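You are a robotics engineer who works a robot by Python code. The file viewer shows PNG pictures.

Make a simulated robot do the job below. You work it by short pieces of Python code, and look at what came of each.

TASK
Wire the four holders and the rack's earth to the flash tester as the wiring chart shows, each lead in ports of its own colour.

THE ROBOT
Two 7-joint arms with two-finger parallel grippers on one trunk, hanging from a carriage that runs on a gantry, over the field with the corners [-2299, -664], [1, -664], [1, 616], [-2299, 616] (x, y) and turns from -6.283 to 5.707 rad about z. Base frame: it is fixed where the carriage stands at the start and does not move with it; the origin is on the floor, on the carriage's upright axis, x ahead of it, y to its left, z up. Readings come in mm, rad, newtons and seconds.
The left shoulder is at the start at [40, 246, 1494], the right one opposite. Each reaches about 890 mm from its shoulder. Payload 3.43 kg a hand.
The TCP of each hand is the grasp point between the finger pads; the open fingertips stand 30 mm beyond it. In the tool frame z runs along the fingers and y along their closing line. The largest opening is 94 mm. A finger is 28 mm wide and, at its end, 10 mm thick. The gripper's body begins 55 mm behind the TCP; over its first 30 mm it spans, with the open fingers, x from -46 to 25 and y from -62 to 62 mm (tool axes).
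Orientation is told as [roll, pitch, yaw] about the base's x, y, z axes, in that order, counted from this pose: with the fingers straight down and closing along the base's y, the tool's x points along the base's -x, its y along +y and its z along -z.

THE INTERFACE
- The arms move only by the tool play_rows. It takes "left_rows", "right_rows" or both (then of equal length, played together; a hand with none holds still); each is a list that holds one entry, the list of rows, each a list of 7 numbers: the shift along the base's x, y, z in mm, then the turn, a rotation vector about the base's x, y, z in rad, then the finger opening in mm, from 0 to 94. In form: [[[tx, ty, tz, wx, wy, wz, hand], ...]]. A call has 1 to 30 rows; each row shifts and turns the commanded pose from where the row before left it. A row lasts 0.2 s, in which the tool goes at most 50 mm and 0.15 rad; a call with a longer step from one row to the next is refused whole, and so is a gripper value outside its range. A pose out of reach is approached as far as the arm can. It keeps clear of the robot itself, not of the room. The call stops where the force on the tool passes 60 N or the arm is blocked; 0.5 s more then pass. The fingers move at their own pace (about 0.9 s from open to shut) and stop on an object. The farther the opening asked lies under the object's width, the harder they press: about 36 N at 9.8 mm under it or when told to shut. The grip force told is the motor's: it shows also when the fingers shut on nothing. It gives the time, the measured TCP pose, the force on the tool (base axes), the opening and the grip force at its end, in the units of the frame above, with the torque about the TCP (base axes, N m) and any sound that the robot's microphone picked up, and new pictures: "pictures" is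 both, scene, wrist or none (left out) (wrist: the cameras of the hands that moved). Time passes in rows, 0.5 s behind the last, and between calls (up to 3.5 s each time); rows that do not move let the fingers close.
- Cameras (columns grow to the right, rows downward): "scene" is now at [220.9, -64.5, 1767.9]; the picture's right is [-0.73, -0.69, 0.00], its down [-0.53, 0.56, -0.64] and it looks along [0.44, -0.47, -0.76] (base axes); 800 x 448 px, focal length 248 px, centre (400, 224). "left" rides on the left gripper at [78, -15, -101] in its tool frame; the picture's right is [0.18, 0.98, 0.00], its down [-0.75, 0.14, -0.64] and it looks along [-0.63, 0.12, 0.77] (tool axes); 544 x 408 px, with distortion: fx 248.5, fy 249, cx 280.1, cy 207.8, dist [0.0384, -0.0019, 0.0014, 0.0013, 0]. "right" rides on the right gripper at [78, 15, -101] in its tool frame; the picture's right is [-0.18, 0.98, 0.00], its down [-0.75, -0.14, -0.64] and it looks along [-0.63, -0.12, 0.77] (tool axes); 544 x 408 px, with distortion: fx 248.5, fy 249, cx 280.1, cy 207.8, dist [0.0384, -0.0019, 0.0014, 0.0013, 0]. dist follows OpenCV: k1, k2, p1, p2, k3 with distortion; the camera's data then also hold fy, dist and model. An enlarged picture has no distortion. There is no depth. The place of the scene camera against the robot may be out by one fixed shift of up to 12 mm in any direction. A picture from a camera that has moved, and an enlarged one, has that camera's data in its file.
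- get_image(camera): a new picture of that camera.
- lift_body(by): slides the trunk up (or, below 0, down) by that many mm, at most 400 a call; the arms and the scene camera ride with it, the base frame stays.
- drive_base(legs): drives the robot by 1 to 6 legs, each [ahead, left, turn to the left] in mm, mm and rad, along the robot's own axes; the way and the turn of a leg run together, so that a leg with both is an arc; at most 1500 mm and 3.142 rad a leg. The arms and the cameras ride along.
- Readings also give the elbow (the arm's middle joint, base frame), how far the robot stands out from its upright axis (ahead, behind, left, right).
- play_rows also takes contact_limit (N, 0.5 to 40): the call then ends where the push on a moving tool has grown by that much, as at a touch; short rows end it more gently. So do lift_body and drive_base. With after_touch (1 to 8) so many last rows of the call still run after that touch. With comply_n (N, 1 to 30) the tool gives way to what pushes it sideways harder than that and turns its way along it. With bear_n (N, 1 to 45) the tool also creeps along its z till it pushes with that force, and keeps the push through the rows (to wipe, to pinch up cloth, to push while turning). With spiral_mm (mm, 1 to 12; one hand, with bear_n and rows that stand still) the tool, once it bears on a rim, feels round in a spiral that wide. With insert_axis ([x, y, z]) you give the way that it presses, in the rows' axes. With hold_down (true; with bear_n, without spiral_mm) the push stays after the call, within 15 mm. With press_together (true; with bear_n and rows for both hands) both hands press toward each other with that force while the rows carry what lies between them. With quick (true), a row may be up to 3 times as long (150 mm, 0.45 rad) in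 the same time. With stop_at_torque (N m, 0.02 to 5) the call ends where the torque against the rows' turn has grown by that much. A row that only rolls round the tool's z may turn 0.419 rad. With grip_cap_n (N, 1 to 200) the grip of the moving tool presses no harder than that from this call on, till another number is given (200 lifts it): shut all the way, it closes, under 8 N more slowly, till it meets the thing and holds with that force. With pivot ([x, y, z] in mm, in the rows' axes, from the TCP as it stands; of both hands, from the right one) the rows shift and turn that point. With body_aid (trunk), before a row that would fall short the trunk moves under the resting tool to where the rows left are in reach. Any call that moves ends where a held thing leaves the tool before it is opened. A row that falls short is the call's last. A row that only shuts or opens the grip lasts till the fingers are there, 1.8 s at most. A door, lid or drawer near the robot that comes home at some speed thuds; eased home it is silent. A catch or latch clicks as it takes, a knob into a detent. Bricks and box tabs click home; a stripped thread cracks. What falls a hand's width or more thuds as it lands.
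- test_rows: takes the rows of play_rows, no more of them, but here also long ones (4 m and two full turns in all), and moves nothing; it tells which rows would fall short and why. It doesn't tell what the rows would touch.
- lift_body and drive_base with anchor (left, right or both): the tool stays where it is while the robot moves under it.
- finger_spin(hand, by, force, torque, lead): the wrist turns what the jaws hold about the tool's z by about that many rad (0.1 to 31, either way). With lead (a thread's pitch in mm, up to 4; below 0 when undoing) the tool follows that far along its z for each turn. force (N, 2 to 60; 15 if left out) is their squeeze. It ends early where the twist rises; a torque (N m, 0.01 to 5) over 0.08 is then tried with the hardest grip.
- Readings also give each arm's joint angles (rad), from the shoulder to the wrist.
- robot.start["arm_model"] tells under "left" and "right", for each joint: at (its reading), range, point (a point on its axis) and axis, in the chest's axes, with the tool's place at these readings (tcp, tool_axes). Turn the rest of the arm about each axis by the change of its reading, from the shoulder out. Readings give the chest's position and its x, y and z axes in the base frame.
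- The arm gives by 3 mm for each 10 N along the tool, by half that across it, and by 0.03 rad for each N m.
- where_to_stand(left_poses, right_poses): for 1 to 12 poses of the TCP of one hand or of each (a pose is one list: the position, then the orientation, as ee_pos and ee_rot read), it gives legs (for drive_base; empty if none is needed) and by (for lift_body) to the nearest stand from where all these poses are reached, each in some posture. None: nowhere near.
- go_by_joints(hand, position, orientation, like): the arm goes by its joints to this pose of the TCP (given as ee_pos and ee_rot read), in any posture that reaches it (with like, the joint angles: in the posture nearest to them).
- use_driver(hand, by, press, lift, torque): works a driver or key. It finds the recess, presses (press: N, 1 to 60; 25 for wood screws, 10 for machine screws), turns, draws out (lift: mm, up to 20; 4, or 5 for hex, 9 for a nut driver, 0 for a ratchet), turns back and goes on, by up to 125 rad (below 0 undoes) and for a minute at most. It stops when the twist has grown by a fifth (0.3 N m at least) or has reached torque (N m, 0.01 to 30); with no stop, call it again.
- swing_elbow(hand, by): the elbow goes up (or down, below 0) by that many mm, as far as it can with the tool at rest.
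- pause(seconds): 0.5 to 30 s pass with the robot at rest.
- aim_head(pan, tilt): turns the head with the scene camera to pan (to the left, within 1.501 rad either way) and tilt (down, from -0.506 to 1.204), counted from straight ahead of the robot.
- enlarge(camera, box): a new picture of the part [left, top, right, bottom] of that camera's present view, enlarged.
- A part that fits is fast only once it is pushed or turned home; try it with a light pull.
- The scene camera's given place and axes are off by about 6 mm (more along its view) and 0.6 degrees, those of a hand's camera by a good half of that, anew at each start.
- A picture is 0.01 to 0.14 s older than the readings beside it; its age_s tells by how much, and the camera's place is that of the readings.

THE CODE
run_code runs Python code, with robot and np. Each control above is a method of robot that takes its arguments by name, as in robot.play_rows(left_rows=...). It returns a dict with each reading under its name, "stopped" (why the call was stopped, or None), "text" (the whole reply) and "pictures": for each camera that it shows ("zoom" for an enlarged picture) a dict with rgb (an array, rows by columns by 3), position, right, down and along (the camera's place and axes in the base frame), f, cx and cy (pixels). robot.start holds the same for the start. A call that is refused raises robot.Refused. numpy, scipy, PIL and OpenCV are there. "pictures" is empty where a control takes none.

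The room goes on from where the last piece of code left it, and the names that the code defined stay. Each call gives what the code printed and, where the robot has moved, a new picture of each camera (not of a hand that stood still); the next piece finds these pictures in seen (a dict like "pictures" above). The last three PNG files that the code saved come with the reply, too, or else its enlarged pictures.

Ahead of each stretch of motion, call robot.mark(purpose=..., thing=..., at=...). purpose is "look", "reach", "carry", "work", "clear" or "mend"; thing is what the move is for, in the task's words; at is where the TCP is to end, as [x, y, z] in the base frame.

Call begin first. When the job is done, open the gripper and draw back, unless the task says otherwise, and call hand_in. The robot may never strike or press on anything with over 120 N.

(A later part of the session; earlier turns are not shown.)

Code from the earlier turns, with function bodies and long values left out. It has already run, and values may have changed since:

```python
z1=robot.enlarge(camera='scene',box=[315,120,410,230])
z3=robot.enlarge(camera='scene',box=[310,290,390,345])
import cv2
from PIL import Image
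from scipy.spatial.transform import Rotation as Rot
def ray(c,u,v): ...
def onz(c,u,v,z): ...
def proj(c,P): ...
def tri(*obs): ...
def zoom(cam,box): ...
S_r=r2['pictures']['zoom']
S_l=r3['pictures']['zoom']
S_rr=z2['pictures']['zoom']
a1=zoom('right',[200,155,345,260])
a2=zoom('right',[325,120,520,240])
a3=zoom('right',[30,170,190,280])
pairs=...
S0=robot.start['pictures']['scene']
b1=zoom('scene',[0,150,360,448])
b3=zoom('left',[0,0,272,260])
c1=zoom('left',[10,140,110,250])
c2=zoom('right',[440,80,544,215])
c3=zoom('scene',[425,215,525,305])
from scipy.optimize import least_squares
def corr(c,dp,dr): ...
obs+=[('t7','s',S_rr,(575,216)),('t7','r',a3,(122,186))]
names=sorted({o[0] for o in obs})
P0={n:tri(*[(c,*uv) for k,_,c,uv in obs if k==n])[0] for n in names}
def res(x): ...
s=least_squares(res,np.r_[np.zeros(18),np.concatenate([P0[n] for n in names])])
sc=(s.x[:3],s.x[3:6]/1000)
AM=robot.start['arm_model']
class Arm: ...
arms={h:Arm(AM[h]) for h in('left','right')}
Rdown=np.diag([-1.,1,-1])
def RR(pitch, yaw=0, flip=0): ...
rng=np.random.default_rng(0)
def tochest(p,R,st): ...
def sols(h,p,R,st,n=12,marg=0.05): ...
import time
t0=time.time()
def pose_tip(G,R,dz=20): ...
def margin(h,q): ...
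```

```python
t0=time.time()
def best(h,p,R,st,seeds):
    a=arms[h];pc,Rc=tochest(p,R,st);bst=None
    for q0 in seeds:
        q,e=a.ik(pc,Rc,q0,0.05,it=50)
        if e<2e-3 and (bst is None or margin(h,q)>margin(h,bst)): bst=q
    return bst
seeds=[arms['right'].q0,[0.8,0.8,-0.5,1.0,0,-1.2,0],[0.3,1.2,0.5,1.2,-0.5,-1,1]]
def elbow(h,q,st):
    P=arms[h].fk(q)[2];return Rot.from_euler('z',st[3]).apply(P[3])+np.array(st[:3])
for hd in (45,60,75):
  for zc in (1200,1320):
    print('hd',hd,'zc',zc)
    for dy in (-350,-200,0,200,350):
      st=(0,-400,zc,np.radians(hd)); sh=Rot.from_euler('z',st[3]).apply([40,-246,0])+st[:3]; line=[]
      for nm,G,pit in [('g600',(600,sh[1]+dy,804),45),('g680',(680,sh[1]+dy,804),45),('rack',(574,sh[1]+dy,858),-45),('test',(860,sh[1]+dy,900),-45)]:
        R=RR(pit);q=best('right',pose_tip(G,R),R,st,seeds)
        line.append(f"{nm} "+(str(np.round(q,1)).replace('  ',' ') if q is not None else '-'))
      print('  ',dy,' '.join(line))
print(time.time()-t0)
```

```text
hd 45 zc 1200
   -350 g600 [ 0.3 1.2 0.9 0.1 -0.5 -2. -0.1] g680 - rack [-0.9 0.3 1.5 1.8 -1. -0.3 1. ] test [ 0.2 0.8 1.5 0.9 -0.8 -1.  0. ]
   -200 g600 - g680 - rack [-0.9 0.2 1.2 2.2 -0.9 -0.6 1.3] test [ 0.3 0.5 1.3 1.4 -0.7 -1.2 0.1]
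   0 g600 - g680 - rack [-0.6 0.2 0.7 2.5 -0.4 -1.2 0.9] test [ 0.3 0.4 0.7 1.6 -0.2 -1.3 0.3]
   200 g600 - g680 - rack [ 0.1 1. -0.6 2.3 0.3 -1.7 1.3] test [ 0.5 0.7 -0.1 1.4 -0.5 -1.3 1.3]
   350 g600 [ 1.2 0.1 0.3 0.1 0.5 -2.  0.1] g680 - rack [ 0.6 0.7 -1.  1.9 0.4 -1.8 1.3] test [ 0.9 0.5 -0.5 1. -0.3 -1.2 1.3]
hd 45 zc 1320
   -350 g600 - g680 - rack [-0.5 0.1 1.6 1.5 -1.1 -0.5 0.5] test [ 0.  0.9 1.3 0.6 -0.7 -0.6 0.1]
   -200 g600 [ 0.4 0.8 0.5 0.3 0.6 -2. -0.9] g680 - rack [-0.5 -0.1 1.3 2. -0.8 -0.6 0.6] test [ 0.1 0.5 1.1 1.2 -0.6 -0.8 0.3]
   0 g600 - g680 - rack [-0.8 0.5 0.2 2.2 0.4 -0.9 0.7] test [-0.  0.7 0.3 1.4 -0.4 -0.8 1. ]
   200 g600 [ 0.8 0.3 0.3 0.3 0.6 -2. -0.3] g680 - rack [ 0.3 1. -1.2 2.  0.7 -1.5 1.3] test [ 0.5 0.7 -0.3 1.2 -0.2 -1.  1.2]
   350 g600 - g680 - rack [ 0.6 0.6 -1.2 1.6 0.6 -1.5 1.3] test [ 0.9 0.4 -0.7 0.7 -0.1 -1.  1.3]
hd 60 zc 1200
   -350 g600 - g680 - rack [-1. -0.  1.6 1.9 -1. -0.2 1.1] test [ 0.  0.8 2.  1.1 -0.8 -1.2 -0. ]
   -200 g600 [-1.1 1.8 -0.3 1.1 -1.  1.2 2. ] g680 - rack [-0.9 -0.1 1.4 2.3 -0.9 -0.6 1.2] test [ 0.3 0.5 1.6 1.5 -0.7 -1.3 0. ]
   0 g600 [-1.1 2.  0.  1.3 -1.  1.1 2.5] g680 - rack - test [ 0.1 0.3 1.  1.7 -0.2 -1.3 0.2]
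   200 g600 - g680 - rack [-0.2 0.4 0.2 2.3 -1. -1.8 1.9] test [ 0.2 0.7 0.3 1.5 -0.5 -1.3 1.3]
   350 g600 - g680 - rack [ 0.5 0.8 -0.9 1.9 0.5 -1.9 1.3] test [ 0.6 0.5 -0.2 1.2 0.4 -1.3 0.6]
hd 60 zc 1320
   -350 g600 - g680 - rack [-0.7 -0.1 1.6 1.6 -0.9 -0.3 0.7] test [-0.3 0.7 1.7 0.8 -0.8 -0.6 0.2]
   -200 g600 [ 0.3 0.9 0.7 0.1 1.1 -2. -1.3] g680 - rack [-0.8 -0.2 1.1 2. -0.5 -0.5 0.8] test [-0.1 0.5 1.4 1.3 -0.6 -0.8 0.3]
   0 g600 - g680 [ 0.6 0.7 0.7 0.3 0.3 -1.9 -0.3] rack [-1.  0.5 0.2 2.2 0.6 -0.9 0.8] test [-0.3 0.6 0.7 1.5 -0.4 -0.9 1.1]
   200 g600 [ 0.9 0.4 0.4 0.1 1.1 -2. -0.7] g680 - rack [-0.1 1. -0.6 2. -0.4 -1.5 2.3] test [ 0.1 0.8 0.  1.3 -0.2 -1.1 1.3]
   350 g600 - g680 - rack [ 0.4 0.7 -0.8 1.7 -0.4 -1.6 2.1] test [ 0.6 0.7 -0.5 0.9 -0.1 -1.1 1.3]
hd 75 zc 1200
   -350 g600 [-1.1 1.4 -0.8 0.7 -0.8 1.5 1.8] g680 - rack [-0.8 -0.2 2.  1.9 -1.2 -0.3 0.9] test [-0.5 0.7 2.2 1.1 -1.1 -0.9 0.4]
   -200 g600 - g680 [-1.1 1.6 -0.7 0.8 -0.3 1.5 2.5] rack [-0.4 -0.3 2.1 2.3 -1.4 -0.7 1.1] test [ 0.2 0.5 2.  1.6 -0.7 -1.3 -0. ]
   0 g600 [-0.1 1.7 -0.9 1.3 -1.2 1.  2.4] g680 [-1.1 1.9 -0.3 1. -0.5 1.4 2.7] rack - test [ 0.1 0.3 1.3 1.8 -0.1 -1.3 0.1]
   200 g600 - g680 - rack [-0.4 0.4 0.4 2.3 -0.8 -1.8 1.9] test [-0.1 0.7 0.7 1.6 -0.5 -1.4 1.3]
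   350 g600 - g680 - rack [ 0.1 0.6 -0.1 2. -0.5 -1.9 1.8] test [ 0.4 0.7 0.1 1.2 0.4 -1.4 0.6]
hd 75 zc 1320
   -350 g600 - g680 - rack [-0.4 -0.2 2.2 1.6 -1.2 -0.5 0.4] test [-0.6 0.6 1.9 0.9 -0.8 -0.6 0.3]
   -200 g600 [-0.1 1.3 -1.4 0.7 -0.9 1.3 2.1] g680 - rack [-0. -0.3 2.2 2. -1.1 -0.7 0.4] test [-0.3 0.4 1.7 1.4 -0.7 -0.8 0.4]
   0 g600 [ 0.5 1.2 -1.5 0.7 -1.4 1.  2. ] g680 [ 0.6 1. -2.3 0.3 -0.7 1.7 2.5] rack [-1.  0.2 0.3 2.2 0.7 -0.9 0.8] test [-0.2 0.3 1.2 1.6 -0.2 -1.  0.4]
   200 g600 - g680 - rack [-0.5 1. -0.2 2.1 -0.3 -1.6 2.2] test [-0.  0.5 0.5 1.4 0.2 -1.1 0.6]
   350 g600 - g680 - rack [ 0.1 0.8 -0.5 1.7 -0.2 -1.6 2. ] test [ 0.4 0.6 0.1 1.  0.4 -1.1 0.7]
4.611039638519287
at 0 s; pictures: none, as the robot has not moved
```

```python
def fkb(a,Q):
    N=len(Q);R=np.tile(np.eye(3),(N,1,1));t=np.zeros((N,3));P=np.zeros((N,7,3));A=np.zeros((N,7,3))
    for i in range(7):
        P[:,i]=R@a.p[i]+t;A[:,i]=R@a.a[i];x=a.a[i];th=Q[:,i]-a.q0[i];K=np.array([[0,-x[2],x[1]],[x[2],0,-x[0]],[-x[1],x[0],0]])
        Ri=np.eye(3)+np.sin(th)[:,None,None]*K+(1-np.cos(th))[:,None,None]*(K@K)
        t=t+np.einsum('nij,nj->ni',R,a.p[i]-Ri@a.p[i]);R=R@Ri
    return R@a.tcp+t,R@a.R0,P,A
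def ikb(a,p,R,Q,it=45):
    Q=Q.copy();lo,hi=a.lim[:,0],a.lim[:,1]
    for k in range(it):
        x,Rx,P,A=fkb(a,Q);e=np.c_[(p-x)/300,Rot.from_matrix(R@Rx.transpose(0,2,1)).as_rotvec()]
        J=np.concatenate([np.cross(A,x[:,None]-P)/300,A],2).transpose(0,2,1)
        Jp=J.transpose(0,2,1)@np.linalg.inv(J@J.transpose(0,2,1)+(0.003 if k<it-10 else 0.0003)*np.eye(6))
        dq=np.einsum('nij,nj->ni',Jp,e)
        if k<it-8:
            g=0.25*(np.exp(-(Q-lo)/0.25)-np.exp(-(hi-Q)/0.25));g=np.clip(g,-.5,.5);dq+=g-np.einsum('nij,nj->ni',Jp@J,g)
        dq*=np.minimum(1,0.5/np.maximum(1e-9,np.abs(dq).max(1)))[:,None];Q=np.clip(Q+dq,lo-0.3,hi+0.3)
    return Q,np.linalg.norm(e,axis=1)
def scan(cases,h='right',n=14,fam=None):
    a=arms[h];p=[];R=[]
    for pp,Rr,st in cases:
        u,v=tochest(pp,Rr,st);p+=[u]*n;R+=[v]*n
    Q0=rng.uniform(a.lim[:,0],a.lim[:,1],(len(p),7))
    if fam is not None: Q0=np.clip(np.array(fam)+rng.normal(0,.4,(len(p),7)),a.lim[:,0],a.lim[:,1])
    Q,e=ikb(a,np.array(p),np.array(R),Q0)
    m=np.minimum(Q-a.lim[:,0],a.lim[:,1]-Q).min(1);m[e>5e-3]=-9
    m=m.reshape(-1,n);i=m.argmax(1);return m.max(1),Q.reshape(-1,n,7)[np.arange(len(i)),i]
t0=time.time()
dys=(-300,-150,0,150,300)
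for th in (30,45):
 for hd in (45,65,85,105):
  for zc in (1100,1200,1300,1400):
    st=(0,-400,zc,np.radians(hd)); sh=Rot.from_euler('z',st[3]).apply([40,-246,0])+st[:3];cs=[]
    for G,pit in [((600,804),th),((680,804),th),((574,858),th-90),((860,900),th-90)]:
        for dy in dys:
            R=RR(pit,0,180);cs.append((pose_tip((G[0],sh[1]+dy,G[1]),R),R,st))
    m,Q=scan(cs,n=10,fam=[-0.3,1.5,-0.3,1.3,-0.8,0.5,-0.8])
    print(th,hd,zc,' | '.join(' '.join('  - ' if x<-1 else f'{x:4.1f}' for x in r) for r in m.reshape(4,5)))
print(time.time()-t0)
```

```text
30 45 1100  0.5  0.4  0.3  0.2  0.1 |  0.1  0.3  0.2  0.0 -0.2 |  0.4  0.0 -0.1  0.0  0.1 |  0.6  0.7  0.8  0.3  0.7
30 45 1200  0.2  0.3  0.1  0.2  0.2 | -0.1 -0.1  0.0 -0.1 -0.3 |  0.4  0.2  0.1  0.2  0.2 |  0.7  0.8  0.8  0.9  0.9
30 45 1300  0.2  0.2  0.3  0.3  0.1 |   -  -0.1 -0.0 -0.1   -  |  0.4  0.3  0.4  0.4  0.3 |  1.0  1.0  1.0  1.1  1.0
30 45 1400   -   0.3  0.4  0.2   -  |   -    -    -    -    -  |  0.4  0.4  0.5  0.3  0.5 |  0.6  1.0  1.1  1.0  0.6
30 65 1100  0.5  0.4  0.5  0.5  0.2 |  0.7  0.5  0.5  0.4  0.1 |  0.2 -0.1 -0.2 -0.1 -0.0 |  0.5  0.6  0.6  0.6  0.7
30 65 1200  0.7  0.6  0.7  0.3  0.3 |  0.7  0.7  0.3  0.1 -0.1 |  0.1  0.0  0.0  0.1  0.1 |  0.7  0.6  0.6  0.8  0.8
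30 65 1300  0.9  0.9  0.3  0.3  0.4 |  0.4  0.5  0.3  0.3 -0.1 |  0.1  0.1  0.3  0.3  0.2 |  0.7  0.8  0.9  1.0  0.9
30 65 1400  0.5  0.8  0.6  0.5  0.2 |   -   0.3  0.3  0.1   -  |  0.2  0.2  0.4  0.4  0.4 |  0.7  1.0  1.2  1.1  0.8
30 85 1100  0.3  0.4  0.3  0.5  0.5 |  0.2  0.4  0.5  0.6  0.3 | -0.0 -0.1 -0.2 -0.1 -0.1 |  0.4  0.5  0.6  0.6  0.6
30 85 1200  0.1  0.7  0.6  0.7  0.2 |  0.2  0.6  0.7  0.6  0.0 | -0.0 -0.0  0.0  0.1  0.1 |  0.5  0.6  0.5  0.6  0.8
30 85 1300  0.3  0.8  0.8  0.6  0.4 |  0.3  0.7  1.0  0.5  0.2 | -0.0 -0.0  0.3  0.3  0.2 |  0.6  0.8  0.7  0.9  1.0
30 85 1400  0.4  0.9  1.1  0.6  0.4 |   -   0.5  0.6  0.4   -  |  0.1  0.3  0.4  0.4  0.4 |  0.7  0.9  0.9  0.9  0.9
30 105 1100  0.0  0.2  0.4  0.4  0.6 | -0.2  0.2  0.4  0.5  0.6 | -0.0 -0.0 -0.2 -0.0  0.1 |  0.2  0.4  0.6  0.4  0.6
30 105 1200 -0.0  0.1  0.5  0.6  0.8 |  0.0 -0.0  0.3  0.8  0.1 | -0.1  0.2  0.0  0.2  0.1 |  0.4  0.6  0.5  0.5  0.7
30 105 1300  0.1  0.3  0.7  0.9  0.6 |   -   0.2  0.3  0.8   -  | -0.1  0.3  0.3  0.2  0.3 |  0.5  0.7  0.8  0.8  0.8
30 105 1400  0.2  0.4  0.6  0.9  0.3 |   -    -   0.4   -    -  |  0.4  0.4  0.4  0.4  0.4 |  0.5  0.7  0.8  1.1  0.8
45 45 1100  0.1  0.2  0.2  0.0 -0.1 |   -  -0.0 -0.0 -0.2   -  |  0.2  0.0 -0.1  0.0  0.1 |  0.5  0.7  0.7  0.3  0.5
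45 45 1200   -  -0.1 -0.1 -0.1 -0.2 |   -    -    -    -    -  |  0.5  0.2  0.1  0.2  0.1 |  0.7  0.8  0.8  0.6  0.8
45 45 1300   -  -0.2 -0.1 -0.1   -  |   -    -    -    -    -  |  0.5  0.4  0.3  0.4  0.4 |  0.9  0.9  1.0  1.0  0.9
45 45 1400   -    -    -    -    -  |   -    -    -    -    -  |  0.6  0.7  0.6  0.7  0.7 |  0.6  1.0  1.1  1.0  0.6
45 65 1100  0.6  0.5  0.5  0.4  0.1 |  0.3  0.4  0.3  0.2 -0.2 |  0.2 -0.1 -0.2 -0.1 -0.0 |  0.4  0.3  0.5  0.5  0.3
45 65 1200  0.4  0.5  0.3  0.1 -0.0 |   -  -0.1 -0.1 -0.3   -  |  0.2  0.1 -0.0  0.1  0.2 |  0.6  0.5  0.6  0.7  0.6
45 65 1300  0.6  0.4  0.3  0.2  0.0 |   -   0.2 -0.1  0.0   -  |  0.2  0.2  0.3  0.4  0.4 |  0.8  0.7  0.8  1.0  0.9
45 65 1400   -   0.4  0.3  0.2   -  |   -    -    -    -    -  |  0.3  0.4  0.6  0.7  0.6 |  0.8  1.0  1.1  1.2  0.8
45 85 1100  0.1  0.5  0.5  0.6  0.4 |  0.0  0.5  0.5  0.5 -0.0 |  0.0 -0.1 -0.2 -0.1  0.1 |  0.2  0.3  0.2  0.5  0.5
45 85 1200  0.1  0.7  0.7  0.6  0.1 |  0.2  0.4  0.6 -0.0  0.2 |  0.0 -0.0 -0.0  0.1  0.1 |  0.4  0.5  0.5  0.6  0.4
45 85 1300  0.4  0.7  0.9  0.5  0.2 |   -   0.5  0.5  0.3   -  |  0.0 -0.0  0.2  0.3  0.3 |  0.6  0.7  0.7  0.8  0.7
45 85 1400   -   0.6  0.7  0.5   -  |   -    -    -    -    -  |  0.2  0.3  0.5  0.6  0.6 |  0.6  0.8  0.9  1.1  0.9
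45 105 1100 -0.1  0.1  0.4  0.5  0.6 | -0.1 -0.1  0.4  0.4  0.2 | -0.1 -0.1 -0.2 -0.0  0.3 |  0.1  0.3  0.2  0.5  0.5
45 105 1200  0.0 -0.2  0.2  0.7  0.3 |   -   0.2  0.2  0.4   -  | -0.1 -0.1  0.0  0.1  0.3 |  0.3  0.5  0.6  0.6  0.7
45 105 1300  0.1  0.2  0.3  0.7  0.4 |   -    -   0.4   -    -  | -0.1 -0.1  0.3  0.2  0.4 |  0.4  0.6  0.7  0.7  0.8
45 105 1400   -   0.1  0.6  0.1   -  |   -    -    -    -    -  |  0.4  0.7  0.6  0.4  0.6 |  0.4  0.7  0.8  1.0  0.7
3.581251382827759
at 0 s; pictures: none, as the robot has not moved
```

```python
d1=zoom('scene',[310,250,370,290]); d2=zoom('scene',[268,275,338,335]); d3=zoom('scene',[345,190,425,262])
Sz={}
for i,b in enumerate([[340,280,400,320],[370,235,450,290],[400,175,480,240]]): Sz[i]=zoom('scene',b)
for i,d in enumerate((d1,d2,d3)): Image.fromarray(d['rgb']).save(f'v{i}.png')
def plen(c,pts,z):
    P=np.array([onz(c,u,v,z) for u,v in pts]);return np.linalg.norm(np.diff(P,axis=0),axis=1).sum()
print('R1',plen(S_l,[(580,168),(540,143),(515,122),(490,108),(465,90),(440,68),(422,54),(405,55),(397,68),(415,86),(445,106),(475,125),(505,150),(530,170),(560,190)],798))
print('R4',plen(S_rr,[(553,177),(505,152),(470,125),(430,103),(395,83),(365,60),(345,57),(333,68),(345,83),(375,97),(410,115),(445,140),(480,162),(532,190)],798))
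print('G',plen(S_l,[(328,302),(315,290),(280,292),(250,292),(225,278),(205,245),(201,195),(215,183),(245,177),(275,171),(297,181),(304,200),(297,230),(280,255),(274,285),(283,308),(300,328)],798))
```

```text
R1 561.7864379687901
R4 562.9236904604915
G 523.65147013028
at 0 s; pictures: v0.png, v1.png, v2.png
```

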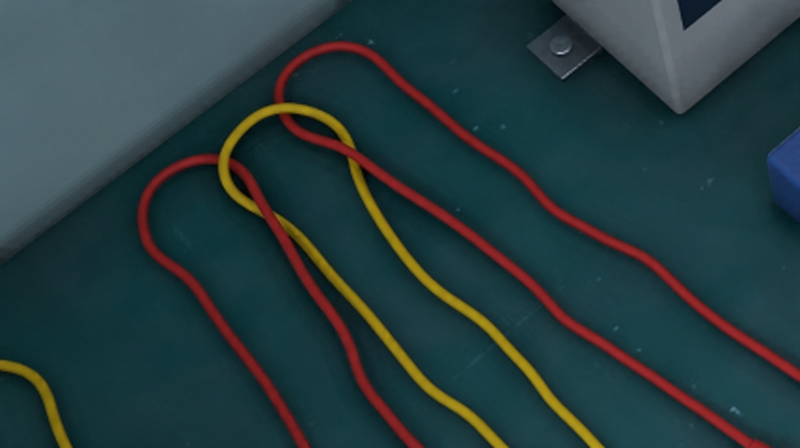

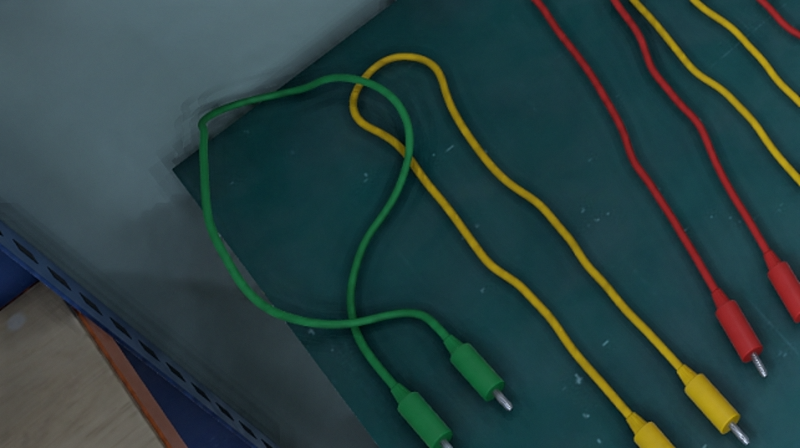

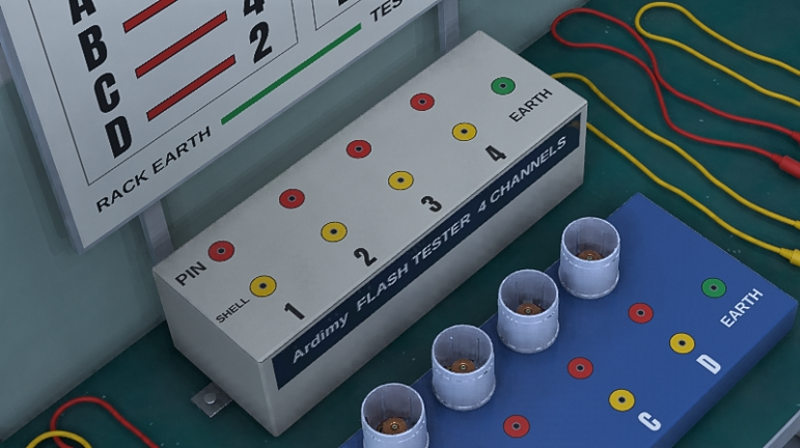

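```python
for hd,cy,zc in ((60,-660,1300),(68,-660,1300),(68,-660,1350),(76,-660,1320)):
    st=(0,cy,zc,np.radians(hd));cs=[];nm=[]
    for n_,G,pit,yaw in [('Y3',(575,-780,804),48,0),('R3',(630,-860,804),48,0),('Y4',(555,-915,804),48,0),('R4',(600,-1030,804),48,0),('mid',(650,-750,1000),0,0),('t4',(860,-635,900),-42,0),('t1',(860,-430,900),-42,0),('rD',(614,-625,858),-42,0),('yD',(574,-625,858),-42,0),('yB',(574,-487,858),-42,0)]:
        R=RR(pit,yaw,0);cs.append((pose_tip(G,R),R,st));nm.append(n_)
    m,Q=scan(cs,n=16,fam=[-0.4,1.5,0,1.5,-0.8,0.3,2.0])
    print(hd,cy,zc)
    for n_,mm,q in zip(nm,m,Q): print('  ',n_,round(mm,2),q,elbow('right',q,st).round())
```

```text
60 -660 1300
   Y3 0.24 [ 1.13  1.17 -2.28  0.93 -1.23  1.08  2.15] [ 560. -786. 1215.]
   R3 -0.07 [ 0.95  1.04 -2.64  0.54 -0.88  1.56  2.19] [ 546. -774. 1170.]
   Y4 0.28 [ 0.86  1.31 -2.19  0.9  -1.18  1.09  1.95] [ 547. -847. 1214.]
   R4 0.25 [ 0.41  1.2  -2.31  0.44 -0.37  1.58  2.38] [ 519. -869. 1159.]
   mid 0.25 [ 0.49  2.03 -0.96  1.96 -1.03  0.22  2.75] [ 484. -944. 1421.]
   t4 0.91 [-0.11  0.85  0.35  1.46 -0.56 -1.03  1.47] [ 462. -875. 1082.]
   t1 0.94 [ 0.66  0.81 -0.5   1.04 -0.53 -1.07  1.72] [ 522. -716. 1123.]
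   rD 0.41 [-0.5   1.15 -0.05  2.11 -0.76 -1.3   2.53] [ 482. -936. 1163.]
   yD 0.31 [-0.58  1.09 -0.07  2.2  -0.53 -1.41  2.34] [ 463. -950. 1151.]
   yB 0.4 [-0.    0.8  -0.4   1.97 -0.44 -1.61  2.02] [ 450. -841. 1054.]
68 -660 1300
   Y3 0.32 [ 0.87  1.36 -2.05  1.01 -1.15  1.06  2.18] [ 570. -777. 1226.]
   R3 0.18 [ 0.72  1.21 -2.39  0.61 -0.83  1.5   2.19] [ 558. -761. 1180.]
   Y4 0.61 [ 0.41  1.47 -1.89  1.02 -0.85  1.14  2.17] [ 559. -825. 1236.]
   R4 0.33 [-0.18  1.2  -1.75  0.36 -0.17  1.6   2.51] [ 513. -859. 1151.]
   mid 0.3 [ 0.75  2.19 -1.3   2.   -0.99  0.22  2.7 ] [ 474. -928. 1431.]
   t4 0.89 [-0.27  0.64  0.73  1.54 -0.46 -1.08  1.16] [ 428. -839. 1043.]
   t1 0.84 [ 0.38  0.95 -0.24  1.18 -0.63 -1.07  1.84] [ 534. -720. 1123.]
   rD 0.27 [-0.88  0.76  0.19  2.18  0.38 -1.28  1.31] [ 402. -959. 1123.]
   yD 0.28 [-0.87  1.06 -0.14  2.24  0.85 -1.36  1.28] [ 473. -927. 1167.]
   yB 0.42 [-0.28  0.89 -0.24  2.07 -0.11 -1.59  1.86] [ 470. -841. 1080.]
68 -660 1350
   Y3 0.49 [ 0.72  1.21 -2.05  0.83 -0.97  1.17  2.26] [ 560. -752. 1231.]
   R3 0.38 [ 0.44  1.1  -2.19  0.41 -0.39  1.56  2.58] [ 534. -770. 1183.]
   Y4 0.69 [ 0.29  1.3  -1.88  0.84 -0.7   1.22  2.27] [ 548. -811. 1234.]
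   R4 -9.0 [-0.21  1.22 -1.7   0.51  0.01  1.47  2.7 ] [ 516. -862. 1209.]
   mid 0.34 [ 0.91  2.09 -1.49  1.94 -0.99  0.11  2.66] [ 489. -933. 1438.]
   t4 0.76 [-0.39  0.82  0.51  1.43 -0.42 -0.9   1.47] [ 459. -867. 1135.]
   t1 1.01 [ 0.39  0.91 -0.34  1.07 -0.45 -0.99  1.76] [ 526. -710. 1161.]
   rD 0.49 [-0.63  0.29  0.21  2.03  0.7  -1.05  0.55] [ 277. -907. 1071.]
   yD 0.39 [-0.63  1.36 -0.37  2.12 -0.22 -1.32  2.56] [ 538. -862. 1265.]
   yB 0.51 [-0.08  0.92 -0.72  1.9   0.81 -1.5   1.26] [ 485. -806. 1128.]
76 -660 1320
   Y3 0.64 [ 0.22  1.44 -1.58  1.04 -0.83  1.13  2.36] [ 574. -746. 1247.]
   R3 0.52 [ 0.12  1.28 -1.83  0.6  -0.48  1.49  2.45] [ 556. -751. 1193.]
   Y4 0.61 [-0.54  1.34 -1.    0.87 -0.84  1.19  2.09] [ 554. -796. 1223.]
   R4 -9.0 [-0.55  1.11 -1.37  0.35 -0.01  1.57  2.62] [ 508. -836. 1165.]
   mid 0.24 [ 0.85  2.33 -1.58  1.99 -0.87  0.21  2.64] [ 471. -899. 1458.]
   t4 0.71 [-0.44  0.56  0.93  1.54 -0.45 -1.    1.15] [ 419. -826. 1064.]
   t1 0.87 [ 0.01  0.99  0.1   1.25 -0.59 -1.04  1.85] [ 534. -717. 1138.]
   rD 0.36 [-0.8   0.2   0.41  2.15  0.58 -1.08  0.66] [ 272. -909. 1069.]
   yD 0.2 [-0.95  0.53  0.09  2.21  0.96 -1.14  0.81] [ 365. -934. 1125.]
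   yB 0.44 [-0.48  0.99 -0.32  2.07  0.63 -1.53  1.46] [ 504. -809. 1135.]
at 0 s; pictures: none, as the robot has not moved
```

```python
LOG=[]
state={}
def upd(r):
    state.update({k:v for k,v in r.items() if k not in('pictures','text')})
    return r
def show(r,keys=('right_ee_pos','right_ee_rot','right_contact_force','right_gripper_width','right_joint angles','right_elbow','chest position','robot x, y, heading')):
    print('stopped:',r['stopped'],{k.replace('right_',''):r.get(k) for k in keys})
upd(robot.start)
def leg_to(x,y,hd):
    c=np.array(state['chest position']);ax=np.array(state['chest axes'][0]);h0=np.arctan2(ax[1],ax[0]);ph=np.radians(hd)-h0
    d=np.array([x-c[0],y-c[1]]);a=-(h0+ph/2);v=np.array([[np.cos(a),-np.sin(a)],[np.sin(a),np.cos(a)]])@d
    if abs(ph)>1e-4: v*=ph/(2*np.sin(ph/2))
    return [float(v[0]),float(v[1]),float(ph)]
leg=leg_to(-3,-658,70);print(leg)
robot.mark(purpose='reach',thing='red lead, first plug',at=[650,-878,830])
r=upd(robot.drive_base(legs=[leg]));print(r['text'])
V={}
V['s1']=r['pictures']['scene'];V['r1']=robot.get_image(camera='right')['pictures']['right']
```

```text
[-403.7202927523474, -572.673072189469, 1.2217304763960306]
clock: 4.0
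left_ee_pos: [-197.0, -146.3, 1117.3]
left_ee_rot: [0.001, 0.001, 1.258]
left_contact_force: [1.0, 0.1, 0.7]
left_wrist_torque: [0.0, 0.02, -0.02]
left_gripper_width: 94.0
left_gripper_force: 0.0
left_joint angles: [1.222, 1.077, -1.463, 1.84, -1.419, -0.211, 2.309]
left_elbow: [-438.1, -289.1, 1433.6]
right_ee_pos: [511.7, -488.7, 1171.8]
right_ee_rot: [0.0, 0.0, 1.255]
right_contact_force: [0.8, 1.2, 0.2]
right_wrist_torque: [-0.03, -0.03, 0.05]
right_gripper_width: 93.8
right_gripper_force: 0.0
right_joint angles: [-0.478, 1.759, 0.162, 2.185, -1.213, -0.044, 2.239]
right_elbow: [581.5, -747.9, 1539.8]
trunk travel left (down, up): [-647.0, 134.0]
robot x, y, heading: [2.4, -661.7, 1.25]
stands out: [500.0, 94.0, 603.0, 656.0]
chest position: [-0.0, -661.2, 1493.8]
chest axes: [[0.3082, 0.9513, 0.0], [-0.9513, 0.3082, -0.0002], [-0.0001, 0.0001, 1.0]]
head pan, tilt: [-0.813, 0.871]
cut short: leg 1
at 4 s; pictures: scene, right, left
```

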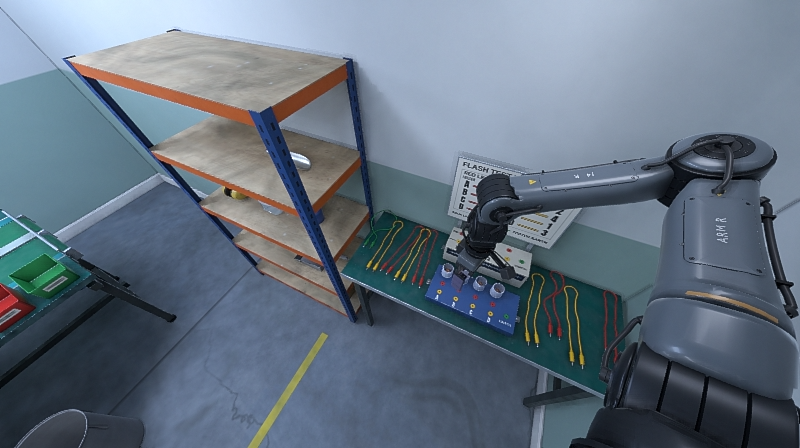

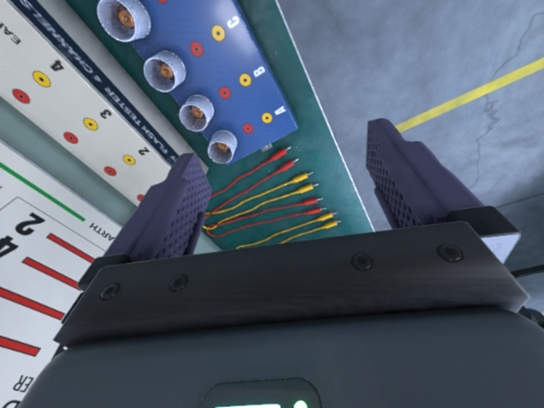

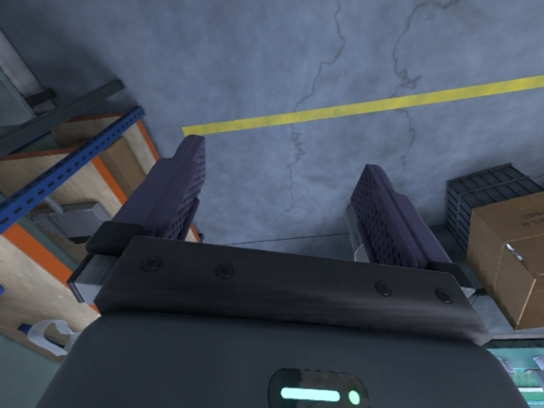

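```python
e1=zoom('scene',[420,235,540,340]); e2=zoom('scene',[510,262,630,378]); e3=zoom('right',[0,0,300,225])
e4=zoom('scene',[350,205,450,300])
for i,d in enumerate((e1,e2,e3)): Image.fromarray(d['rgb']).save(f'v{i}.png')
```

```text
at 4 s; pictures: v0.png, v1.png, v2.png
```

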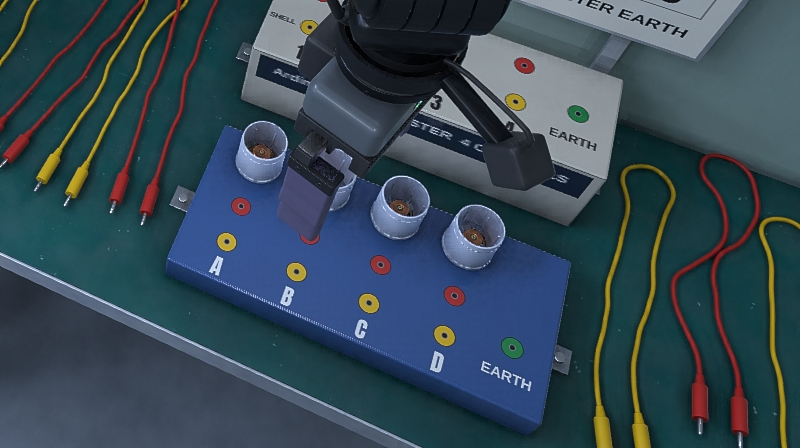

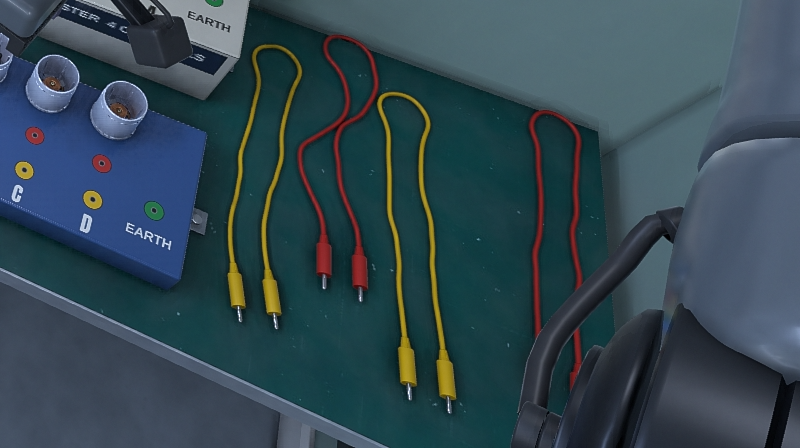

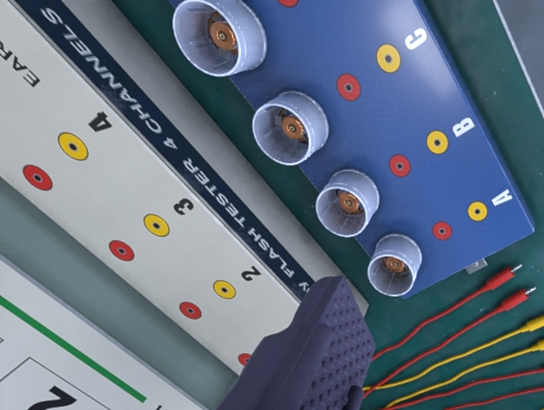

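```python
from scipy import ndimage as ndi
def cmask(rgb,col):
    hsv=cv2.cvtColor(rgb,cv2.COLOR_RGB2HSV).astype(int);H,S_,Vv=hsv[...,0],hsv[...,1],hsv[...,2]
    if col=='r': return ((H<8)|(H>165))&(S_>90)&(Vv>55)
    if col=='y': return (H>17)&(H<36)&(S_>90)&(Vv>70)
    if col=='g': return (H>55)&(H<80)&(S_>100)&(Vv>50)
def disc(c,uv,col,rad=25):
    m=ndi.binary_fill_holes(ndi.binary_closing(cmask(c['rgb'],col),iterations=1));lab,n=ndi.label(m)
    u,v=int(round(uv[0])),int(round(uv[1]));l=lab[v,u]
    if l==0: return None
    ys,xs=np.nonzero(lab==l)
    if np.hypot(xs-xs.mean(),ys-ys.mean()).max()>rad: return None
    return np.array([xs.mean(),ys.mean()])
OBS=[]  # name, camera, stop id, picture, uv, sigma
def addports(cam,stop,c,d,rad=25):
    for k,uv in d.items():
        p=disc(c,uv,k[0],rad)
        if p is None or np.linalg.norm(p-uv)>3: print('miss',k,uv,p);p=np.array(uv,float);sg=1.2
        else: sg=0.5
        OBS.append((k,cam,stop,c,p,sg))
addports('s',0,d3,dict(r1=(221,251),r2=(292,198),r3=(358,149),r4=(422,102),y1=(262,286),y2=(333,231),y3=(400,180),y4=(464,132),gT=(503,86),gR=(713,287),rD=(640,313),rC=(580,368),rB=(516,426),yD=(682,343),yC=(622,400)))
addports('s',0,S_r,{**{k:v[0] for k,v in pairs.items() if k!='screw'},'gR':(544,208)})
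addports('r',0,a1,{k:v[1] for k,v in pairs.items() if k!='screw'})
addports('s',1,e1,dict(rA=(241,207),yA=(227,242),yB=(296,271),rC=(381,265),yC=(369,303),rD=(454,296),yD=(444,336),gR=(512,348),r4=(524,65),y4=(515,102),gT=(578,114)))
addports('r',1,e3,dict(yC=(388,58),rC=(348,87),yB=(437,142),rB=(399,166),yA=(478,211),rA=(442,231),y4=(73,146),r4=(37,177),y3=(156,225),r3=(121,251),y2=(224,289),r2=(190,311)))
for k,w,c,uv in obs:
    if k[0]=='t' or k=='corner': OBS.append((k,w,0,c,np.array(uv,float),1.5 if k!='corner' else 3))
for k,w,st_,c,uv in [('t1','s',1,e1,(143,225)),('t2','s',1,e1,(111,213)),('t1','r',1,e3,(521,267)),('t2','r',1,e3,(535,288)),
  ('tY3a','s',1,e2,(240,321)),('tY3b','s',1,e2,(277,329)),('tR3a','s',1,e2,(325,289)),('tR3b','s',1,e2,(361,302)),('tY4a','s',1,e2,(410,400)),('tY4b','s',1,e2,(450,413)),
  ('tY3a','s',0,S_rr,(463,388)),('tY3b','s',0,S_rr,(476,363)),('tR3a','s',0,S_rr,(448,306)),('tR3b','s',0,S_rr,(466,286)),('tY4a','r',0,a3,(207,117)),('tY4b','r',0,a3,(167,127))]:
    OBS.append((k,w,st_,c,np.array(uv,float),1.5))
def camR(c): 
    M=np.array([c['right'],c['down'],c['along']],float).T;U,_,Vt=np.linalg.svd(M);return U@Vt
def corrc(c,x):
    R=camR(c);d=dict(c);d['position']=np.array(c['position'])+R@x[:3];R2=R@Rot.from_rotvec(x[3:6]/1000).as_matrix()
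    d['right'],d['down'],d['along']=R2.T;return d
CAL={k:np.zeros(6) for k in 'srl'};PT={};STOP={}
def ba(verbose=True):
    names=sorted({o[0] for o in OBS});stops=sorted({(o[1],o[2]) for o in OBS})
    for n in names:
        if n not in PT:
            oo=[(c,*uv) for k,_,_,c,uv,_ in OBS if k==n]
            PT[n]=tri(*oo)[0] if len(oo)>1 else onz(*oo[0],870)
    groups={}
    for o in OBS: groups.setdefault(id(o[3]),[]).append(o)
    def res(x):
        cal=dict(zip('srl',x[:18].reshape(3,6)));sp=dict(zip(stops,x[18:18+6*len(stops)].reshape(-1,6)));P=dict(zip(names,x[18+6*len(stops):].reshape(-1,3)));r=[]
        for g in groups.values():
            cc=corrc(g[0][3],cal[g[0][1]]+sp[(g[0][1],g[0][2])])
            for k,w,s_,c,uv,sg in g: r+=list((proj(cc,P[k])-uv)/sg)
        r+=list(x[0:3]/9)+list(x[3:6]/8)+list(x[6:9]/3)+list(x[9:12]/5)+list(x[12:15]/3)+list(x[15:18]/5)
        for v in sp.values(): r+=list(v[:3]/0.7)+list(v[3:]/1.5)
        zt=np.array([P[n][2] for n in names if n[0]=='t']); r+=list((zt-zt.mean())/0.7); r.append((P['corner'][2]+8-zt.mean())/2)
        for tag in ('ABCDR','1234T'):
            z=np.array([P[n][2] for n in names if n[0] in 'ryg' and n[1] in tag]); r+=list((z-z.mean())/0.1)
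        return np.array(r)
    x0=np.r_[np.concatenate([CAL[k] for k in 'srl']),np.concatenate([STOP.get(s_,np.zeros(6)) for s_ in stops]),np.concatenate([PT[n] for n in names])]
    s=least_squares(res,x0,loss='soft_l1',f_scale=2,max_nfev=15);x=s.x
    CAL.update(zip('srl',x[:18].reshape(3,6)));STOP.update(zip(stops,x[18:18+6*len(stops)].reshape(-1,6)));PT.update(zip(names,x[18+6*len(stops):].reshape(-1,3)))
    if verbose:
        print('cost',s.cost,len(s.fun),len(x));print(CAL);print(STOP)
        for n in names: print(n,PT[n].round(1),end='; ')
ba()
```

```text
cost 1617.7362276527156 260 144
{'s': array([-1.38,  2.67, -0.76, -3.37, -2.07, -0.46]), 'r': array([-0.89,  4.3 ,  1.22, -3.  , -1.15,  3.84]), 'l': array([-2.99, -1.88, -3.05,  1.32, -2.71,  0.47])}
{('l', 0): array([-1.15, -0.39, -1.13,  0.92, -2.04,  0.29]), ('r', 0): array([-2.33,  3.41,  1.08, -2.48, -0.51, -0.36]), ('r', 1): array([ 1.57, -0.65, -0.62,  0.28, -0.12,  3.44]), ('s', 0): array([ 0.23, -0.63,  0.21,  1.52,  0.15, -0.08]), ('s', 1): array([-0.48,  1.78, -0.27, -4.38, -1.65, -0.48])}
corner [486.9   4.  787.8]; gR [ 584.8 -683.7  843.2]; gT [ 793.7 -679.   914.2]; r1 [ 857.7 -444.9  901. ]; r2 [ 835.8 -494.4  905.3]; r3 [ 834.9 -561.2  905.8]; r4 [ 834.1 -628.   905.6]; rA [ 608.2 -426.5  845.7]; rB [ 608.4 -493.3  845.2]; rC [ 608.3 -560.3  845.2]; rD [ 608.2 -627.4  845.2]; t1 [ 565.  -344.3  816.3]; t2 [ 563.7 -312.7  816.3]; t3 [ 537.  -137.6  823.8]; t4 [ 536.5 -107.   824.4]; t5 [651. -55. 805.]; t6 [649.2 -22.5 805.8]; t7 [  592.7 -1074.1   773.4]; tR3a [ 585.8 -835.4  839.2]; tR3b [ 587.6 -865.3  840. ]; tY3a [ 523.4 -768.9  839.5]; tY3b [ 531.4 -799.9  838.2]; tY4a [ 540.5 -936.9  794.8]; tY4b [ 542.9 -967.9  796.6]; y1 [ 810.3 -443.8  901.1]; y2 [ 790.3 -494.2  905.2]; y3 [ 789.8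 -561.2  905.9]; y4 [ 788.1 -627.5  906.9]; yA [ 569.  -426.3  845.6]; yB [ 568.7 -493.2  845.8]; yC [ 569.  -560.2  845.2]; yD [ 568.8 -627.3  845.2];
at 4 s; pictures: none, as the robot has not moved
```

```python
def ba(verbose=True):
    names=sorted({o[0] for o in OBS});stops=sorted({(o[1],o[2]) for o in OBS},key=str)
    for n in names:
        if n not in PT:
            oo=[(c,*uv) for k,_,_,c,uv,_ in OBS if k==n]
            PT[n]=tri(*oo)[0] if len(oo)>1 else onz(*oo[0],870)
    ni=np.array([names.index(o[0]) for o in OBS]);ci=np.array(['srl'.index(o[1]) for o in OBS]);si=np.array([stops.index((o[1],o[2])) for o in OBS])
    Rc=np.array([camR(o[3]) for o in OBS]);pc=np.array([o[3]['position'] for o in OBS]);f=np.array([o[3]['f']/o[5] for o in OBS])
    dd=np.array([camR(o[3]).T@ray(o[3],*o[4])[1] for o in OBS]);dd=dd[:,:2]/dd[:,2:]
    it=[i for i,n in enumerate(names) if n[0]=='t'];ic=names.index('corner')
    pl=[[i for i,n in enumerate(names) if n[0] in 'ryg' and n[1] in tag] for tag in('ABCDR','1234T')]
    ns=len(stops)
    def res(x):
        cal=x[:18].reshape(3,6);sp=x[18:18+6*ns].reshape(-1,6);P=x[18+6*ns:].reshape(-1,3);e=cal[ci]+sp[si]
        q=np.einsum('nji,nj->ni',Rc,P[ni]-pc)-e[:,:3];q=Rot.from_rotvec(-e[:,3:]/1000).apply(q)
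        r=[((q[:,:2]/q[:,2:]-dd)*f[:,None]).ravel(),(cal/np.array([[9]*3+[8]*3,[3]*3+[5]*3,[3]*3+[5]*3])).ravel(),(sp/np.array([.7]*3+[1.5]*3)).ravel()]
        zt=P[it,2];r+=[(zt-zt.mean())/0.7,[(P[ic,2]+8-zt.mean())/2]]
        for g in pl: r.append((P[g,2]-P[g,2].mean())/0.1)
        return np.concatenate(r)
    x0=np.r_[np.concatenate([CAL[k] for k in 'srl']),np.concatenate([STOP.get(s_,np.zeros(6)) for s_ in stops]),np.concatenate([PT[n] for n in names])]
    s=least_squares(res,x0,method='lm');x=s.x
    CAL.update(zip('srl',x[:18].reshape(3,6)));STOP.update(zip(stops,x[18:18+6*ns].reshape(-1,6)));PT.update(zip(names,x[18+6*ns:].reshape(-1,3)))
    sd=np.sqrt(np.diag(np.linalg.pinv(s.jac.T@s.jac)))
    if verbose:
        print('cost',s.cost,len(s.fun),len(x));print(CAL,'sd',sd[:12]);print(STOP)
        rr=np.linalg.norm(s.fun[:2*len(OBS)].reshape(-1,2),axis=1);print('worst',[(OBS[i][:3],round(rr[i],1)) for i in np.argsort(-rr)[:4]])
        for i,n in enumerate(names): print(n,PT[n].round(1),sd[18+6*ns+3*i:][:3].round(1) if n in('r4','rC','tR3a') else '',end='; ')
ba()
```

```text
cost 21.129750233364682 260 144
{'s': array([ -2.32,  -4.19, -19.19,  -8.75,  -8.44,   3.56]), 'r': array([-1.01,  3.15,  3.17, -6.06, -3.23,  3.87]), 'l': array([-1.17, -1.95,  0.36,  4.61,  0.84,  0.93])} sd [2.62 3.25 4.78 2.66 3.25 3.44 1.5  2.18 2.33 2.88 2.91 3.25]
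{('l', 0): array([-0.06, -0.11,  0.02,  0.41,  0.08,  0.08]), ('r', 0): array([-0.03,  0.03,  0.21, -0.16,  0.28, -0.08]), ('r', 1): array([-0.03,  0.14, -0.04, -0.38, -0.57,  0.43]), ('s', 0): array([ 0.1 ,  0.05, -0.02, -0.35,  0.43,  0.14]), ('s', 1): array([-0.11, -0.07, -0.09,  0.04, -0.73, -0.02])}
worst [(('corner', 'l', 0), np.float64(2.6)), (('corner', 's', 0), np.float64(2.1)), (('t1', 's', 1), np.float64(1.4)), (('t1', 'r', 1), np.float64(1.2))]
corner [490.   14.3 789.3] ; gR [ 590.9 -685.1  829.7] ; gT [ 813.8 -685.8  895.2] ; r1 [ 849.2 -422.   895.2] ; r2 [ 849.  -491.1  895.2] ; r3 [ 848.7 -560.   895.2] ; r4 [ 848.5 -629.   895.2] [3.1 2.8 3.5]; rA [ 617.3 -421.2  829.7] ; rB [ 617.  -490.3  829.7] ; rC [ 616.7 -559.4  829.7] [1.7 2.  3.8]; rD [ 616.5 -628.5  829.7] ; t1 [ 571.9 -336.7  800. ] ; t2 [ 570.5 -304.   800. ] ; t3 [ 551.1 -120.5  800. ] ; t4 [550.9 -88.1 800. ] ; t5 [652.5 -47.9 799.8] ; t6 [650.7 -15.5 800.2] ; t7 [  578.  -1034.5   799.9] ; tR3a [ 599.9 -854.4  799.9] [2.8 3.9 3.9]; tR3b [ 602.1 -886.3  799.9] ; tY3a [ 534.4 -784.7  800. ] ; tY3b [ 542.2 -816.6  799.9] ; tY4a [ 532.1 -931.1  799.9] ; tY4b [ 535.2 -963.7  800. ] ; y1 [ 802.2 -421.6  895.2] ; y2 [ 802.1 -490.8  895.2] ; y3 [ 802.  -559.9  895.2] ; y4 [ 801.8 -628.8  895.2] ; yA [ 576.7 -421.   829.7] ; yB [ 576.5 -490.1  829.7] ; yC [ 576.2 -559.2  829.7] ; yD [ 575.9 -628.3  829.7] ;
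at 4 s; pictures: none, as the robot has not moved
```

```python
def C(c,w,stop=None): return corrc(c,CAL[w]+(STOP.get((w,stop),0) if stop is not None else 0))
Z1=z1['pictures']['zoom'];Z3=z3['pictures']['zoom']
print('chart br',tri((C(Z1,'s',0),563,250),(C(e1,'s',1),697,61)))
print('chart tl',tri((C(S0,'s',0),314,173),(C(V['s1'],'s',1),459,152)))
print('chart bl',tri((C(S0,'s',0),333,229),(C(V['s1'],'s',1),447,214)))
cs=C(d3,'s',0)
print('tester',[onz(cs,*uv,895).round() for uv in [(153,268),(259,362),(587,101),(480,31)]])
print('rack',[onz(C(e1,'s',1),*uv,830).round() for uv in [(225,126),(167,259),(540,424),(571,262)]])
print('holder top',tri((cs,590,237),(C(e1,'s',1),479,229)),tri((C(S_r,'s',0),335,287),(C(e1,'s',1),264,140)))
print('bench far right',onz(C(e2,'s',1),598,131,792),'wall',onz(C(V['s1'],'s',1),537,400,0),onz(C(S0,'s',0),497,293,0))
print('shelf post top',tri((C(S0,'s',0),143,322),(C(V['s1'],'s',1),262,112)))
ce=C(e2,'s',1)
for nm,pts in dict(Y4a=[(410,400),(408.5,384),(406.5,349),(405,337)],R3a=[(325,289),(324.5,273),(324,245),(323,235)],R3b=[(361,302),(360.5,287),(359.5,256),(358.5,246)]).items():
    print(nm,[onz(ce,*uv,800).round(1) for uv in pts])
f1=zoom('scene',[543,318,590,372]);f2=zoom('right',[455,135,480,185])
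```

```text
chart br (array([ 880.64, -765.6 ,  948.82]), [1.54518536498342, 1.5451853649832563])
chart tl (array([ 873.92, -330.38, 1272.54]), [6.988336059415465, 6.988336059415375])
chart bl (array([ 882.83, -333.37,  954.37]), [1.8537533659882939, 1.8537533659879946])
tester [array([ 873., -378.,  895.]), array([ 754., -377.,  895.]), array([ 753., -719.,  895.]), array([ 871., -719.,  895.])]
rack [array([ 695., -377.,  830.]), array([ 536., -377.,  830.]), array([ 535., -719.,  830.]), array([ 696., -720.,  830.])]
holder top (array([ 668.14, -628.49,  874.41]), [2.1838174581405383, 2.1838174581405467]) (array([ 667.4 , -421.22,  878.84]), [0.23704893518460438, 0.23704893518454057])
bench far right [  899.87 -1107.42   792.  ] wall [  581.7  -1122.66     0.  ] [  243.35 -1127.65     0.  ]
shelf post top (array([ 498.73,   77.65, 1501.1 ]), [4.30284680588672, 4.30284680588653])
Y4a [array([ 531.5, -931.1,  800. ]), array([ 544.9, -929.4,  800. ]), array([ 575.7, -926.7,  800. ]), array([ 586.2, -925.1,  800. ])]
R3a [array([ 599.4, -854.3,  800. ]), array([ 614.9, -852.6,  800. ]), array([ 642.9, -849.9,  800. ]), array([ 652.8, -848.2,  800. ])]
R3b [array([ 601.6, -886.2,  800. ]), array([ 616. , -884.9,  800. ]), array([ 646.6, -882.2,  800. ]), array([ 656.5, -880.7,  800. ])]
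at 4 s; pictures: 030_zoom.png, 031_zoom.png
```

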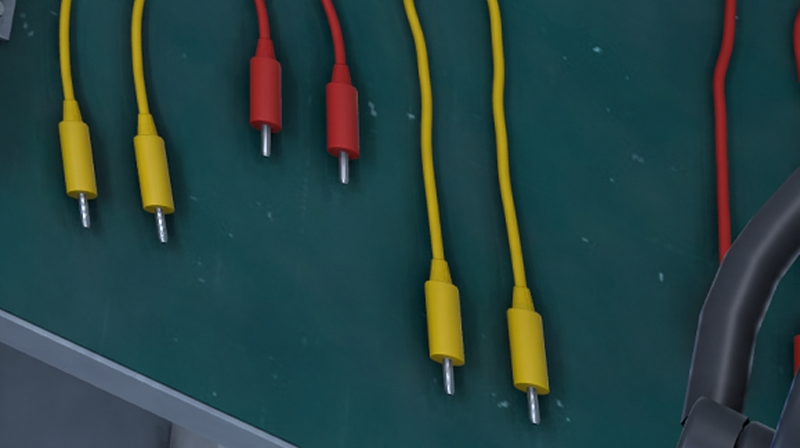

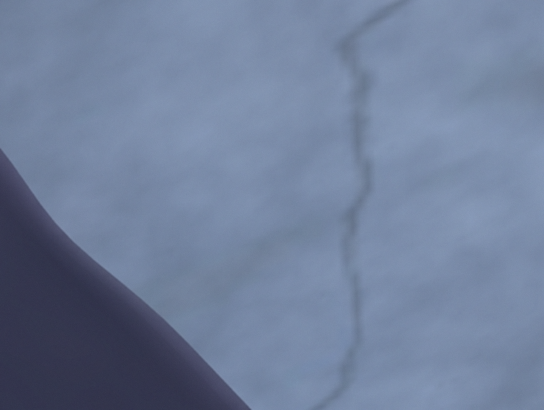

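```python
cf=C(f1,'s',1)
for nm,pts in dict(Y4a=[(450,393),(447.5,360),(441.5,286),(439,260)],Y4b=[(535,422),(532,388),(524,313),(521.5,287)],R3a=[(267,156),(266.5,126),(265,62),(265,39)],R3b=[(345,183),(344,152),(342,88),(341,65)]).items():
    P=np.array([onz(cf,*uv,800) for uv in pts]);print(nm,P.round(1).tolist(),np.linalg.norm(np.diff(P,axis=0),axis=1))
print('width',np.linalg.norm(onz(cf,510,350,800)-onz(cf,545,347,800)), 35/cf['f']*np.dot(onz(cf,528,350,800)-cf['position'],cf['along']))
Image.fromarray(f1['rgb'][240:440,400:570]).resize((850,1000),Image.BICUBIC).save('v0.png')
```

```text
Y4a [[532.0, -930.8, 800.0], [545.0, -929.5, 800.0], [575.0, -926.1, 800.0], [585.8, -924.8, 800.0]] [13.08 30.15 10.84]
Y4b [[535.6, -963.0, 800.0], [548.8, -961.7, 800.0], [578.7, -958.3, 800.0], [589.4, -957.2, 800.0]] [13.31 30.05 10.75]
R3a [[599.3, -853.9, 800.0], [612.9, -852.6, 800.0], [642.6, -849.6, 800.0], [653.7, -848.7, 800.0]] [13.64 29.85 11.09]
R3b [[602.1, -886.0, 800.0], [615.9, -884.8, 800.0], [645.3, -882.2, 800.0], [656.1, -881.2, 800.0]] [13.91 29.53 10.84]
width 15.33914111497581 14.852908900268828
at 4 s; pictures: v0.png
```

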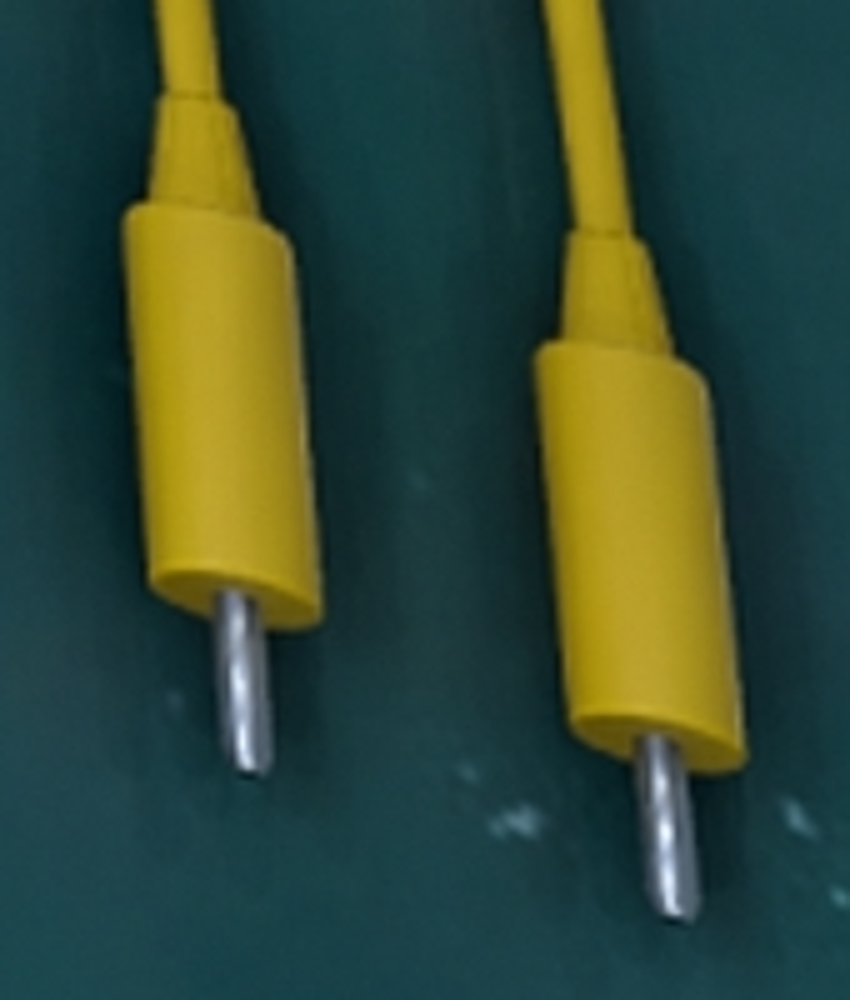

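```python
def curR(h='right'): return Rot.from_euler('xyz',state[h+'_ee_rot']).as_matrix()@Rdown
def curP(h='right'): return np.array(state[h+'_ee_pos'],float)
def box_edges(lo,hi):
    import itertools
    c=np.array(list(itertools.product(*zip(lo,hi))),float)
    return [(c[i],c[j]) for i in range(8) for j in range(i) if (c[i]!=c[j]).sum()==1]
def overlay(c,segs,fn,scale=1,col=(0,255,0)):
    im=cv2.resize(c['rgb'],None,fx=scale,fy=scale,interpolation=cv2.INTER_CUBIC).copy()
    for a,b in segs:
        pa,pb=(proj(c,a)+.5)*scale-.5,(proj(c,b)+.5)*scale-.5;cv2.line(im,tuple(int(v*16) for v in pa),tuple(int(v*16) for v in pb),col,1,cv2.LINE_AA,4)
    Image.fromarray(im).save(fn)
g1=zoom('scene',[440,195,535,300])
p,R=curP(),curR()
segs=box_edges((-14,47,-30),(14,57,30))+box_edges((-46,-62,-85),(25,62,-55))
cam=C(V['r1'],'r',1);Rc=camR(cam)
S_=[(p+R@a,p+R@b) for a,b in segs]+[(cam['position']+Rc@a,cam['position']+Rc@b) for a,b in box_edges((-15,-15,-30),(15,15,0))]
overlay(C(g1,'s',1),S_,'v0.png',2)
```

```text
at 4 s; pictures: v0.png
```

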